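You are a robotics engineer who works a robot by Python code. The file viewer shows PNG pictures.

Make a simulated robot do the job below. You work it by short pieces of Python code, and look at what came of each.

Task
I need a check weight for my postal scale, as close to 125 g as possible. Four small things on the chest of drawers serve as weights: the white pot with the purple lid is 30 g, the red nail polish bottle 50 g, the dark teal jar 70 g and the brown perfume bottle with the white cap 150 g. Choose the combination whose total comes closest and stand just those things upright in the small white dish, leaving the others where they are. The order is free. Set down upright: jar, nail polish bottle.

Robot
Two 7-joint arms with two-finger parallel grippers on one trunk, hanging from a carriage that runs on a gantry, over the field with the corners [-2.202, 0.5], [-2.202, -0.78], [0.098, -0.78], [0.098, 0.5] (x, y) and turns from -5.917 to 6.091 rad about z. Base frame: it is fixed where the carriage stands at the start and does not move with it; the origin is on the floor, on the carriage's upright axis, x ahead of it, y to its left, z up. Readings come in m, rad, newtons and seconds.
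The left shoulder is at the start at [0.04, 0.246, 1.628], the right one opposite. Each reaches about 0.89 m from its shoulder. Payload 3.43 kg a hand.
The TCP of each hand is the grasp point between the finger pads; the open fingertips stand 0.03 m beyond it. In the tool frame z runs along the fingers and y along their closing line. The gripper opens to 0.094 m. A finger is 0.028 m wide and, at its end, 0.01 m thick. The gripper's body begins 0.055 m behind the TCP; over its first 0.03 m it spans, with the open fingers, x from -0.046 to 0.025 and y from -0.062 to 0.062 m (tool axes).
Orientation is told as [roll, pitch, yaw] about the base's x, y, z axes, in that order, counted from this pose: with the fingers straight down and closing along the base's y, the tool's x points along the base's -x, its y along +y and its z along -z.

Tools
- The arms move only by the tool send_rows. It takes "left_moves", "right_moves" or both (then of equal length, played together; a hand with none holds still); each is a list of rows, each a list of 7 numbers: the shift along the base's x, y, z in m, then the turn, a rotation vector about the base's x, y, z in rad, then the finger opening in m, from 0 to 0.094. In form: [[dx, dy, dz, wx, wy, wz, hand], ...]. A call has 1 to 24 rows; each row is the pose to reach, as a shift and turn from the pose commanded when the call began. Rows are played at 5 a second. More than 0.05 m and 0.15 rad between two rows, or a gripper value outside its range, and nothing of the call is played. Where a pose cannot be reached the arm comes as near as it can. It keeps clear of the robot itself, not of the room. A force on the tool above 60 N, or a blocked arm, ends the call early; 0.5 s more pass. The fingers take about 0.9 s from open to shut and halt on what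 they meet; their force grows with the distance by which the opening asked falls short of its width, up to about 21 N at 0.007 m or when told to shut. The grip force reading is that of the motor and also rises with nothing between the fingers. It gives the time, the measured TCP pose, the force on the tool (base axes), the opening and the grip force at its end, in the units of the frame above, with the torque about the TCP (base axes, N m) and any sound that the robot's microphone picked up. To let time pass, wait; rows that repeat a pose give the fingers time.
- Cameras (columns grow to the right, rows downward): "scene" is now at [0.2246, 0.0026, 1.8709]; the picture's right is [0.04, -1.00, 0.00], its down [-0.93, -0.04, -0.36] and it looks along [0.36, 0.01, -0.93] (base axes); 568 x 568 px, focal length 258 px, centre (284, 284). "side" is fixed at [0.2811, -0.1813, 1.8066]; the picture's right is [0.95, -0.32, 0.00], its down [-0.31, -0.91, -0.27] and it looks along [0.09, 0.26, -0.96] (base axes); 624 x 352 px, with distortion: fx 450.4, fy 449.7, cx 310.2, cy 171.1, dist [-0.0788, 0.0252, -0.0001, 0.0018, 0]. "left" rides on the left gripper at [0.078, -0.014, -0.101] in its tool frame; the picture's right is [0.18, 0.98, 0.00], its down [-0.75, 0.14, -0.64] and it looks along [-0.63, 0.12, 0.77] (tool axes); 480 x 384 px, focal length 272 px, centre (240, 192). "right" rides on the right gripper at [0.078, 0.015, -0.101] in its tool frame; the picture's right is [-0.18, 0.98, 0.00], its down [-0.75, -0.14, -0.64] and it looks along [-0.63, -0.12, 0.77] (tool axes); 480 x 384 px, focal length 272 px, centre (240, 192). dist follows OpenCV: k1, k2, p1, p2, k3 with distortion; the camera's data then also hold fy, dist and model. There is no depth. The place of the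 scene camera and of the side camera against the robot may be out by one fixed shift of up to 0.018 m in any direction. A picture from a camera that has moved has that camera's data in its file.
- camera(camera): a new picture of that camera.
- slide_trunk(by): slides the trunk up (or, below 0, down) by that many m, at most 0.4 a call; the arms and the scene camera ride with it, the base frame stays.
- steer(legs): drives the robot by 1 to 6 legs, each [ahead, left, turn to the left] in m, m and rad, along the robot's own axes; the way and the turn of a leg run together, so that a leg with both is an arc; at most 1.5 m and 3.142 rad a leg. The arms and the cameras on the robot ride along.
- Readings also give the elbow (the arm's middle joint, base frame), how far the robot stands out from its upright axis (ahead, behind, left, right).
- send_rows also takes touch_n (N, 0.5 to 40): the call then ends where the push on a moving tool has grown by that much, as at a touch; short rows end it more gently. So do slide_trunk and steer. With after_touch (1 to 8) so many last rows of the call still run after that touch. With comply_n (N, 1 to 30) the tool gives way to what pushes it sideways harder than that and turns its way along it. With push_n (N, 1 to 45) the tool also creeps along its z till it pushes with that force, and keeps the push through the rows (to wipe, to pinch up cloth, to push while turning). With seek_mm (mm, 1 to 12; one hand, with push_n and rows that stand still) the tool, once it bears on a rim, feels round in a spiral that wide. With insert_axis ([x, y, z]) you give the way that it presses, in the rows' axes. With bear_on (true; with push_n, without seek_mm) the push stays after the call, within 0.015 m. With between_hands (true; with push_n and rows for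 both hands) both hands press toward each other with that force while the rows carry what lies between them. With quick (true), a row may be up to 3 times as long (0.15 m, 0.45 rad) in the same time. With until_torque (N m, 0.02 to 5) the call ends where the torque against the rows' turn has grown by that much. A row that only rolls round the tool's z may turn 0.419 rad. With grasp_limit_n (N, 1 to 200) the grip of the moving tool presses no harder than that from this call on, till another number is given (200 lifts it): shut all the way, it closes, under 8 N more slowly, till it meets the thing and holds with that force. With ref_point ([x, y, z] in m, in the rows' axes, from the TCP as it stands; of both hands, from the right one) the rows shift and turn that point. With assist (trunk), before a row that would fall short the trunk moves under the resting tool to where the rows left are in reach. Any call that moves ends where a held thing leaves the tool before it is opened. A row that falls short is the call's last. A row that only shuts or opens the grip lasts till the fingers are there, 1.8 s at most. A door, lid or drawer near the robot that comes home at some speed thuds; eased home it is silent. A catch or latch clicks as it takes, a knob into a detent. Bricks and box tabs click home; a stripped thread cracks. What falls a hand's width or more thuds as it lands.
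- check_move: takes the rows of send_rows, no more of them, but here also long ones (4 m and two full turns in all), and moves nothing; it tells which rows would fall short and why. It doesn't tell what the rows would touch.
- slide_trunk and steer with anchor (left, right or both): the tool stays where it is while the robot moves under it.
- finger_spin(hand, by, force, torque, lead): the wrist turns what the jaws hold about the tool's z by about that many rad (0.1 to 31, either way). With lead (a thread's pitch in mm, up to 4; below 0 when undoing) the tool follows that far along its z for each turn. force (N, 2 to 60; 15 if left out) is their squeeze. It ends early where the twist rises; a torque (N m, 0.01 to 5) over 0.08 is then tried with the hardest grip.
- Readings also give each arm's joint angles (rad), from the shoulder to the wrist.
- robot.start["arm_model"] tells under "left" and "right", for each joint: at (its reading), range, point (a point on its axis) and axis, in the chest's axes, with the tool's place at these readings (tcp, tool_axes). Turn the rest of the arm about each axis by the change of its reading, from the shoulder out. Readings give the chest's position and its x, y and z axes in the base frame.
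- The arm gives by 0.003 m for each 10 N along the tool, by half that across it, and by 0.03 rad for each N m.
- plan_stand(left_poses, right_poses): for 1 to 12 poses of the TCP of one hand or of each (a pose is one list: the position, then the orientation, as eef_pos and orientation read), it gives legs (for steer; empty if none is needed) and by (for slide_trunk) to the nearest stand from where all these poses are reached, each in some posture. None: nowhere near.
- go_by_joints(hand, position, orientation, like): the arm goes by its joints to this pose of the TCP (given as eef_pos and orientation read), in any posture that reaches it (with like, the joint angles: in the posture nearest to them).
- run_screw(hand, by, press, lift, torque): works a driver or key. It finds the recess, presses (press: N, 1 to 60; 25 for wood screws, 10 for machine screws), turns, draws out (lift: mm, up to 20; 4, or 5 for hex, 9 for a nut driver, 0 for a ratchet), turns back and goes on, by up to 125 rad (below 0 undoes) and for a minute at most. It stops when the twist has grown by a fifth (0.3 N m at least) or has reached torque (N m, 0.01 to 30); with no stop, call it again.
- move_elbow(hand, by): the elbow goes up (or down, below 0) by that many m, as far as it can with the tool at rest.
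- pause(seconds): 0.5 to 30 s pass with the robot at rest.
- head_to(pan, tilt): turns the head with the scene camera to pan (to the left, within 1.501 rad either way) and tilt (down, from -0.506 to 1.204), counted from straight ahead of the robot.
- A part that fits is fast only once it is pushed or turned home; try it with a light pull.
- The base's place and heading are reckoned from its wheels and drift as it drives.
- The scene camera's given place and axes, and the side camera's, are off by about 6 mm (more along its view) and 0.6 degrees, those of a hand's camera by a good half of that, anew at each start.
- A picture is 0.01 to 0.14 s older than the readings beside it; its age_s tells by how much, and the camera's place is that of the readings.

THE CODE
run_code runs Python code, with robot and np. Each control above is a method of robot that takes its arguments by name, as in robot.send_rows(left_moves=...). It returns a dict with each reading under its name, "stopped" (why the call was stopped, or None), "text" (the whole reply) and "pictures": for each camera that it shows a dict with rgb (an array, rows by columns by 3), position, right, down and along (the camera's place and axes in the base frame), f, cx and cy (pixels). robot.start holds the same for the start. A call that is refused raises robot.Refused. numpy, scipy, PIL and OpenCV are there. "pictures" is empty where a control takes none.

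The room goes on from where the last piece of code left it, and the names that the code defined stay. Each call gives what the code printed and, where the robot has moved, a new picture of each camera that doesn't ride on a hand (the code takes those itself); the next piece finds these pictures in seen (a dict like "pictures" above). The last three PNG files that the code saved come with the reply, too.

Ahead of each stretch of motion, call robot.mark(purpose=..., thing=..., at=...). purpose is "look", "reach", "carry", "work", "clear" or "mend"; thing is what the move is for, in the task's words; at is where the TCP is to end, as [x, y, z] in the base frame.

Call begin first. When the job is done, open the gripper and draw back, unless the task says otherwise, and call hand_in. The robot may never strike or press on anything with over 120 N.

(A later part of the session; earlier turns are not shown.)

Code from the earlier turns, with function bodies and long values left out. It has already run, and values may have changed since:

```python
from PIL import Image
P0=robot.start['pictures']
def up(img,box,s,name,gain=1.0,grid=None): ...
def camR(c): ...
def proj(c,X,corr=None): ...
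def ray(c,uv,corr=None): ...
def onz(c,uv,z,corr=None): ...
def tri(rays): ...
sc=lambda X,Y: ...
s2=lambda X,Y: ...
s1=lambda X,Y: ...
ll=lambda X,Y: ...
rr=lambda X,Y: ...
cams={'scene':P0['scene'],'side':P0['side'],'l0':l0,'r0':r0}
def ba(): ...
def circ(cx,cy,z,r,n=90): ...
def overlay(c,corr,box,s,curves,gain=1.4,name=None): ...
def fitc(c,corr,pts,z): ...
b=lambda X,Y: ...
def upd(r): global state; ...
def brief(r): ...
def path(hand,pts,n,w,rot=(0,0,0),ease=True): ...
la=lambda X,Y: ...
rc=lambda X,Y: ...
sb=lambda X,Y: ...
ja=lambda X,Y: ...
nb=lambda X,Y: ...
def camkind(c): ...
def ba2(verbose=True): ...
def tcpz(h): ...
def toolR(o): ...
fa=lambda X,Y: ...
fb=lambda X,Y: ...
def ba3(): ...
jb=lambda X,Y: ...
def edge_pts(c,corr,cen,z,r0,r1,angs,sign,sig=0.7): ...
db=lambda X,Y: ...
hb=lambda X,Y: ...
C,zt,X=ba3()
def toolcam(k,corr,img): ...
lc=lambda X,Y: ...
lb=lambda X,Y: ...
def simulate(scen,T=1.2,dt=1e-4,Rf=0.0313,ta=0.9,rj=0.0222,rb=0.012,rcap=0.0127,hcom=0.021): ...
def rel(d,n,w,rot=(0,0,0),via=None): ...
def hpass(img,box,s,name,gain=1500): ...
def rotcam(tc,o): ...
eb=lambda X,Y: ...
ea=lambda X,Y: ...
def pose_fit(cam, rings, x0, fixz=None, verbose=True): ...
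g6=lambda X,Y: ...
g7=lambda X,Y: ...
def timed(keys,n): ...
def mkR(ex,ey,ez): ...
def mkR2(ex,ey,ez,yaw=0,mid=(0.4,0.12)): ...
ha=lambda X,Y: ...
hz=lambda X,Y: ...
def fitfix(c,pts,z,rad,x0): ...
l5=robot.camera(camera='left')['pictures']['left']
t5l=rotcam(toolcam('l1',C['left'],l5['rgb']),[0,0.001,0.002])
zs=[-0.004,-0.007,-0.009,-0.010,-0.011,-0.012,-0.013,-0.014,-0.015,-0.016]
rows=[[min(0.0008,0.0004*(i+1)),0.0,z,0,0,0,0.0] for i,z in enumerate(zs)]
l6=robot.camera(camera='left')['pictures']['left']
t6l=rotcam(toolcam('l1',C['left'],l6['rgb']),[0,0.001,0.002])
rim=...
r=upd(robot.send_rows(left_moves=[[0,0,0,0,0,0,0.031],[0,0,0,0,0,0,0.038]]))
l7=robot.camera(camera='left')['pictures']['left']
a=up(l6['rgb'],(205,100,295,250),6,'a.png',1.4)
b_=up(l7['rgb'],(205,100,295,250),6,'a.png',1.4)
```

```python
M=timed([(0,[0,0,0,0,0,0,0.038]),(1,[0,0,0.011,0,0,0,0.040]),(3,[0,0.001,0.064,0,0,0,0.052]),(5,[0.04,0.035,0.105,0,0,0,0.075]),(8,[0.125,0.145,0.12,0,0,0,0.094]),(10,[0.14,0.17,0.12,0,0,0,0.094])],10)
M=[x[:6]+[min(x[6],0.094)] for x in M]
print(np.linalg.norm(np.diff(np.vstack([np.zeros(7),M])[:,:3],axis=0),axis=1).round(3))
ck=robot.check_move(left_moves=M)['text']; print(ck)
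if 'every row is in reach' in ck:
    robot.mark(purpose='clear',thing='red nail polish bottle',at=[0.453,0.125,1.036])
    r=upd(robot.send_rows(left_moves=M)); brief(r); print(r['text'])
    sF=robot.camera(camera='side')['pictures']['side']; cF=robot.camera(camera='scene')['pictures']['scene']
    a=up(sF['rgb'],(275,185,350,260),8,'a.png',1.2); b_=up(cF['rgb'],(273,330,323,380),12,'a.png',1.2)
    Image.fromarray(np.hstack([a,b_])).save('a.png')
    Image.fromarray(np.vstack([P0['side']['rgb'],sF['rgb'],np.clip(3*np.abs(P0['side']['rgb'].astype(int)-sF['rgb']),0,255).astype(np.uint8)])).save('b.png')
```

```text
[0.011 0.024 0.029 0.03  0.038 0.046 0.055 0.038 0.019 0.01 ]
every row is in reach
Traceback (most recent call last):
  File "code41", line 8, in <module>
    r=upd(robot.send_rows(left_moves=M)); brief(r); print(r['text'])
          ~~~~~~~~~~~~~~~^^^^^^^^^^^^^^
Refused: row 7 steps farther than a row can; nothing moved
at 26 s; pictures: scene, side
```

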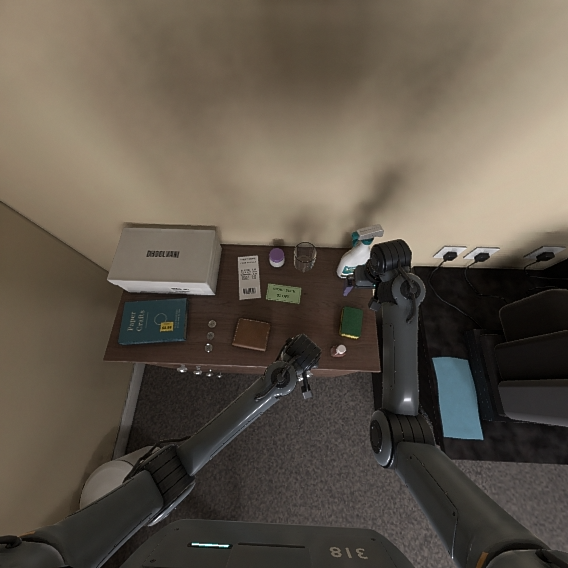

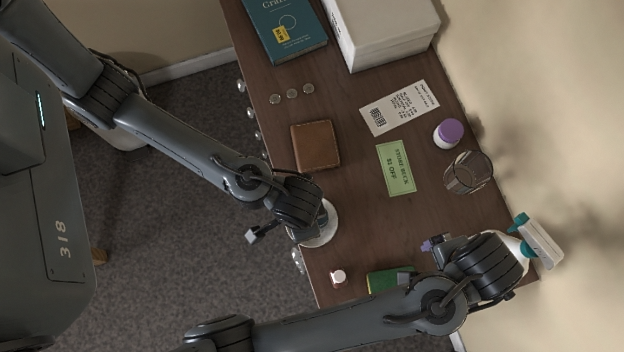

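```python
M=timed([(0,[0,0,0,0,0,0,0.038]),(1,[0,0,0.011,0,0,0,0.040]),(3,[0,0.001,0.064,0,0,0,0.052]),(5,[0.036,0.033,0.105,0,0,0,0.075]),(9,[0.122,0.145,0.12,0,0,0,0.094]),(11,[0.135,0.168,0.12,0,0,0,0.094])],11)
M=[x[:6]+[min(x[6],0.094)] for x in M]
st=np.linalg.norm(np.diff(np.vstack([np.zeros(7),M])[:,:3],axis=0),axis=1); print(st.round(3))
ck=robot.check_move(left_moves=M)['text']; print(ck)
if 'every row is in reach' in ck and st.max()<0.05:
    robot.mark(purpose='clear',thing='red nail polish bottle',at=[0.448,0.123,1.036])
    r=upd(robot.send_rows(left_moves=M)); brief(r); print(r['text'])
    sF=robot.camera(camera='side')['pictures']['side']; cF=robot.camera(camera='scene')['pictures']['scene']
    a=up(sF['rgb'],(275,185,350,260),8,'a.png',1.2); b_=up(cF['rgb'],(273,330,323,380),12,'a.png',1.2)
    Image.fromarray(np.hstack([a,b_])).save('a.png')
    Image.fromarray(np.vstack([P0['side']['rgb'],sF['rgb'],np.clip(3*np.abs(P0['side']['rgb'].astype(int)-sF['rgb']),0,255).astype(np.uint8)])).save('b.png')
```

```text
[0.011 0.024 0.029 0.03  0.035 0.035 0.041 0.039 0.027 0.016 0.01 ]
every row is in reach
stopped: None t 28.3
left [0.4485, 0.1229, 1.0365] [-0.005, 0.004, -0.001] F [0.5, 0.3, -0.4] w 0.0922 gf 0.0
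right [0.509, -0.2259, 1.0352] [-0.001, 0.0, 0.001] F [-0.7, -0.8, 0.6] w 0.0924 gf 0.1
time_s: 28.3
left_eef_pos: [0.4485, 0.1229, 1.0365]
left_orientation: [-0.005, 0.004, -0.001]
left_wrist_force: [0.5, 0.3, -0.4]
left_torque: [0.01, -0.01, -0.02]
left_width: 0.0922
left_finger_force: 0.0
left_joint angles: [0.117, -0.023, -0.309, 1.733, 0.072, -1.855, 0.241]
left_elbow: [0.1085, 0.2271, 1.1557]
right_eef_pos: [0.509, -0.2259, 1.0352]
right_orientation: [-0.001, 0.0, 0.001]
right_wrist_force: [-0.7, -0.8, 0.6]
right_torque: [-0.04, -0.01, 0.01]
right_width: 0.0924
right_finger_force: 0.1
right_joint angles: [0.251, -0.068, 0.082, 1.564, -0.349, -1.824, 0.278]
right_elbow: [0.1543, -0.2247, 1.1698]
left joints allow a turn about the tool's z of: [0.0, -3.316]
trunk travel left (down, up): [-0.641, 0.14]
robot x, y, heading: [0.0004, 0.0032, -0.004]
stands out: [0.557, 0.094, 0.305, 0.307]
chest position: [-0.0, 0.0002, 1.4889]
chest axes: [[1.0, 0.0, -0.0001], [0.0, 1.0, -0.0001], [0.0001, 0.0001, 1.0]]
head pan, tilt: [0.042, 1.201]
at 28 s; pictures: scene, side, a.png, b.png
```

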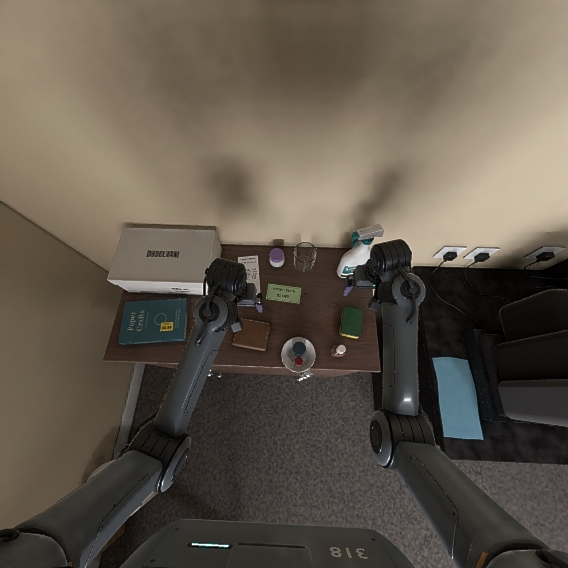

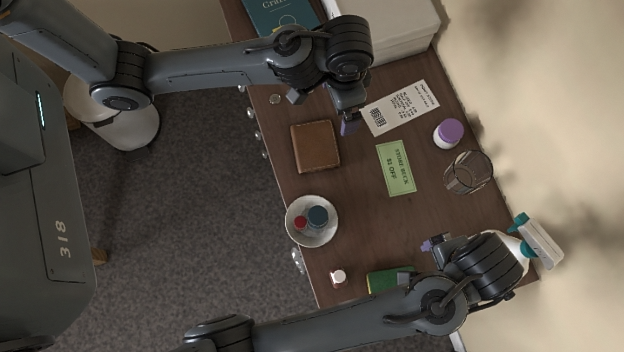

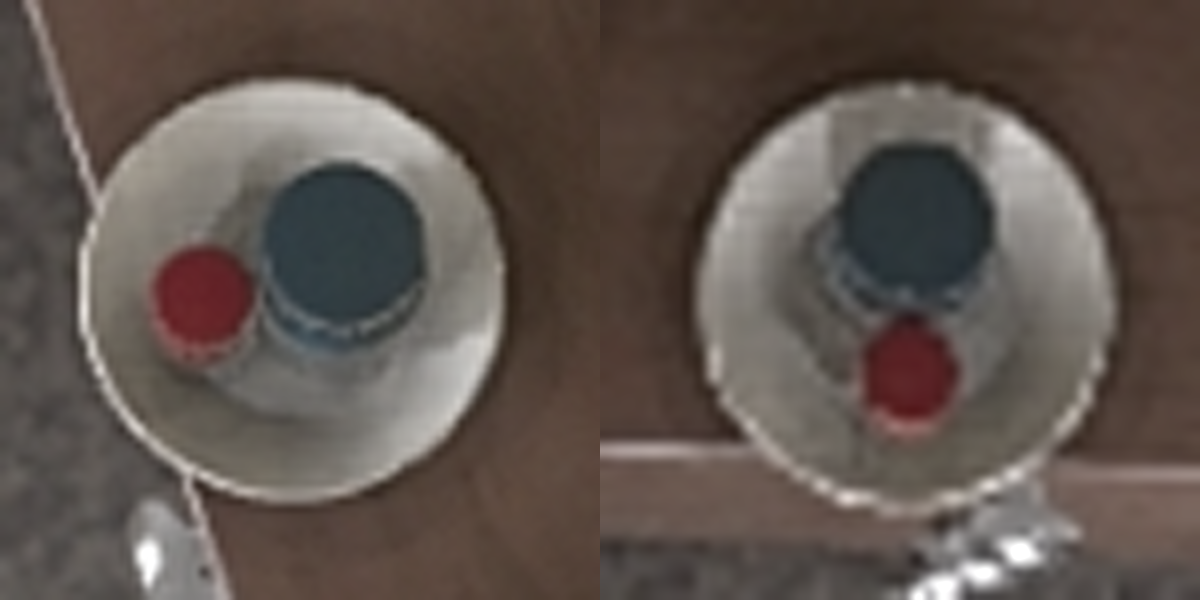

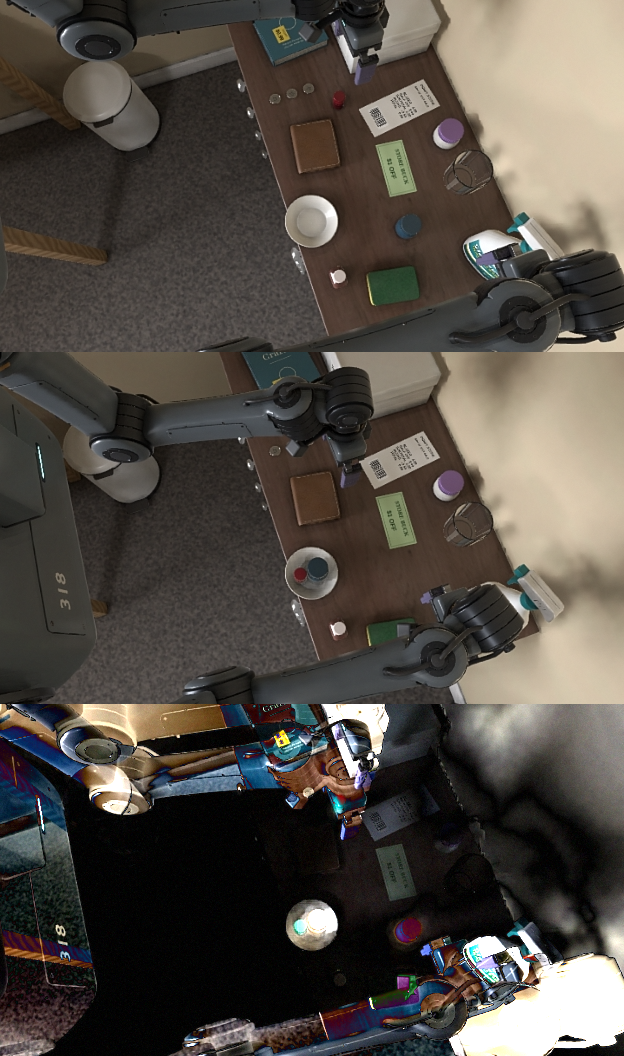

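Request:
hand_in()

```text
Handed in.
```

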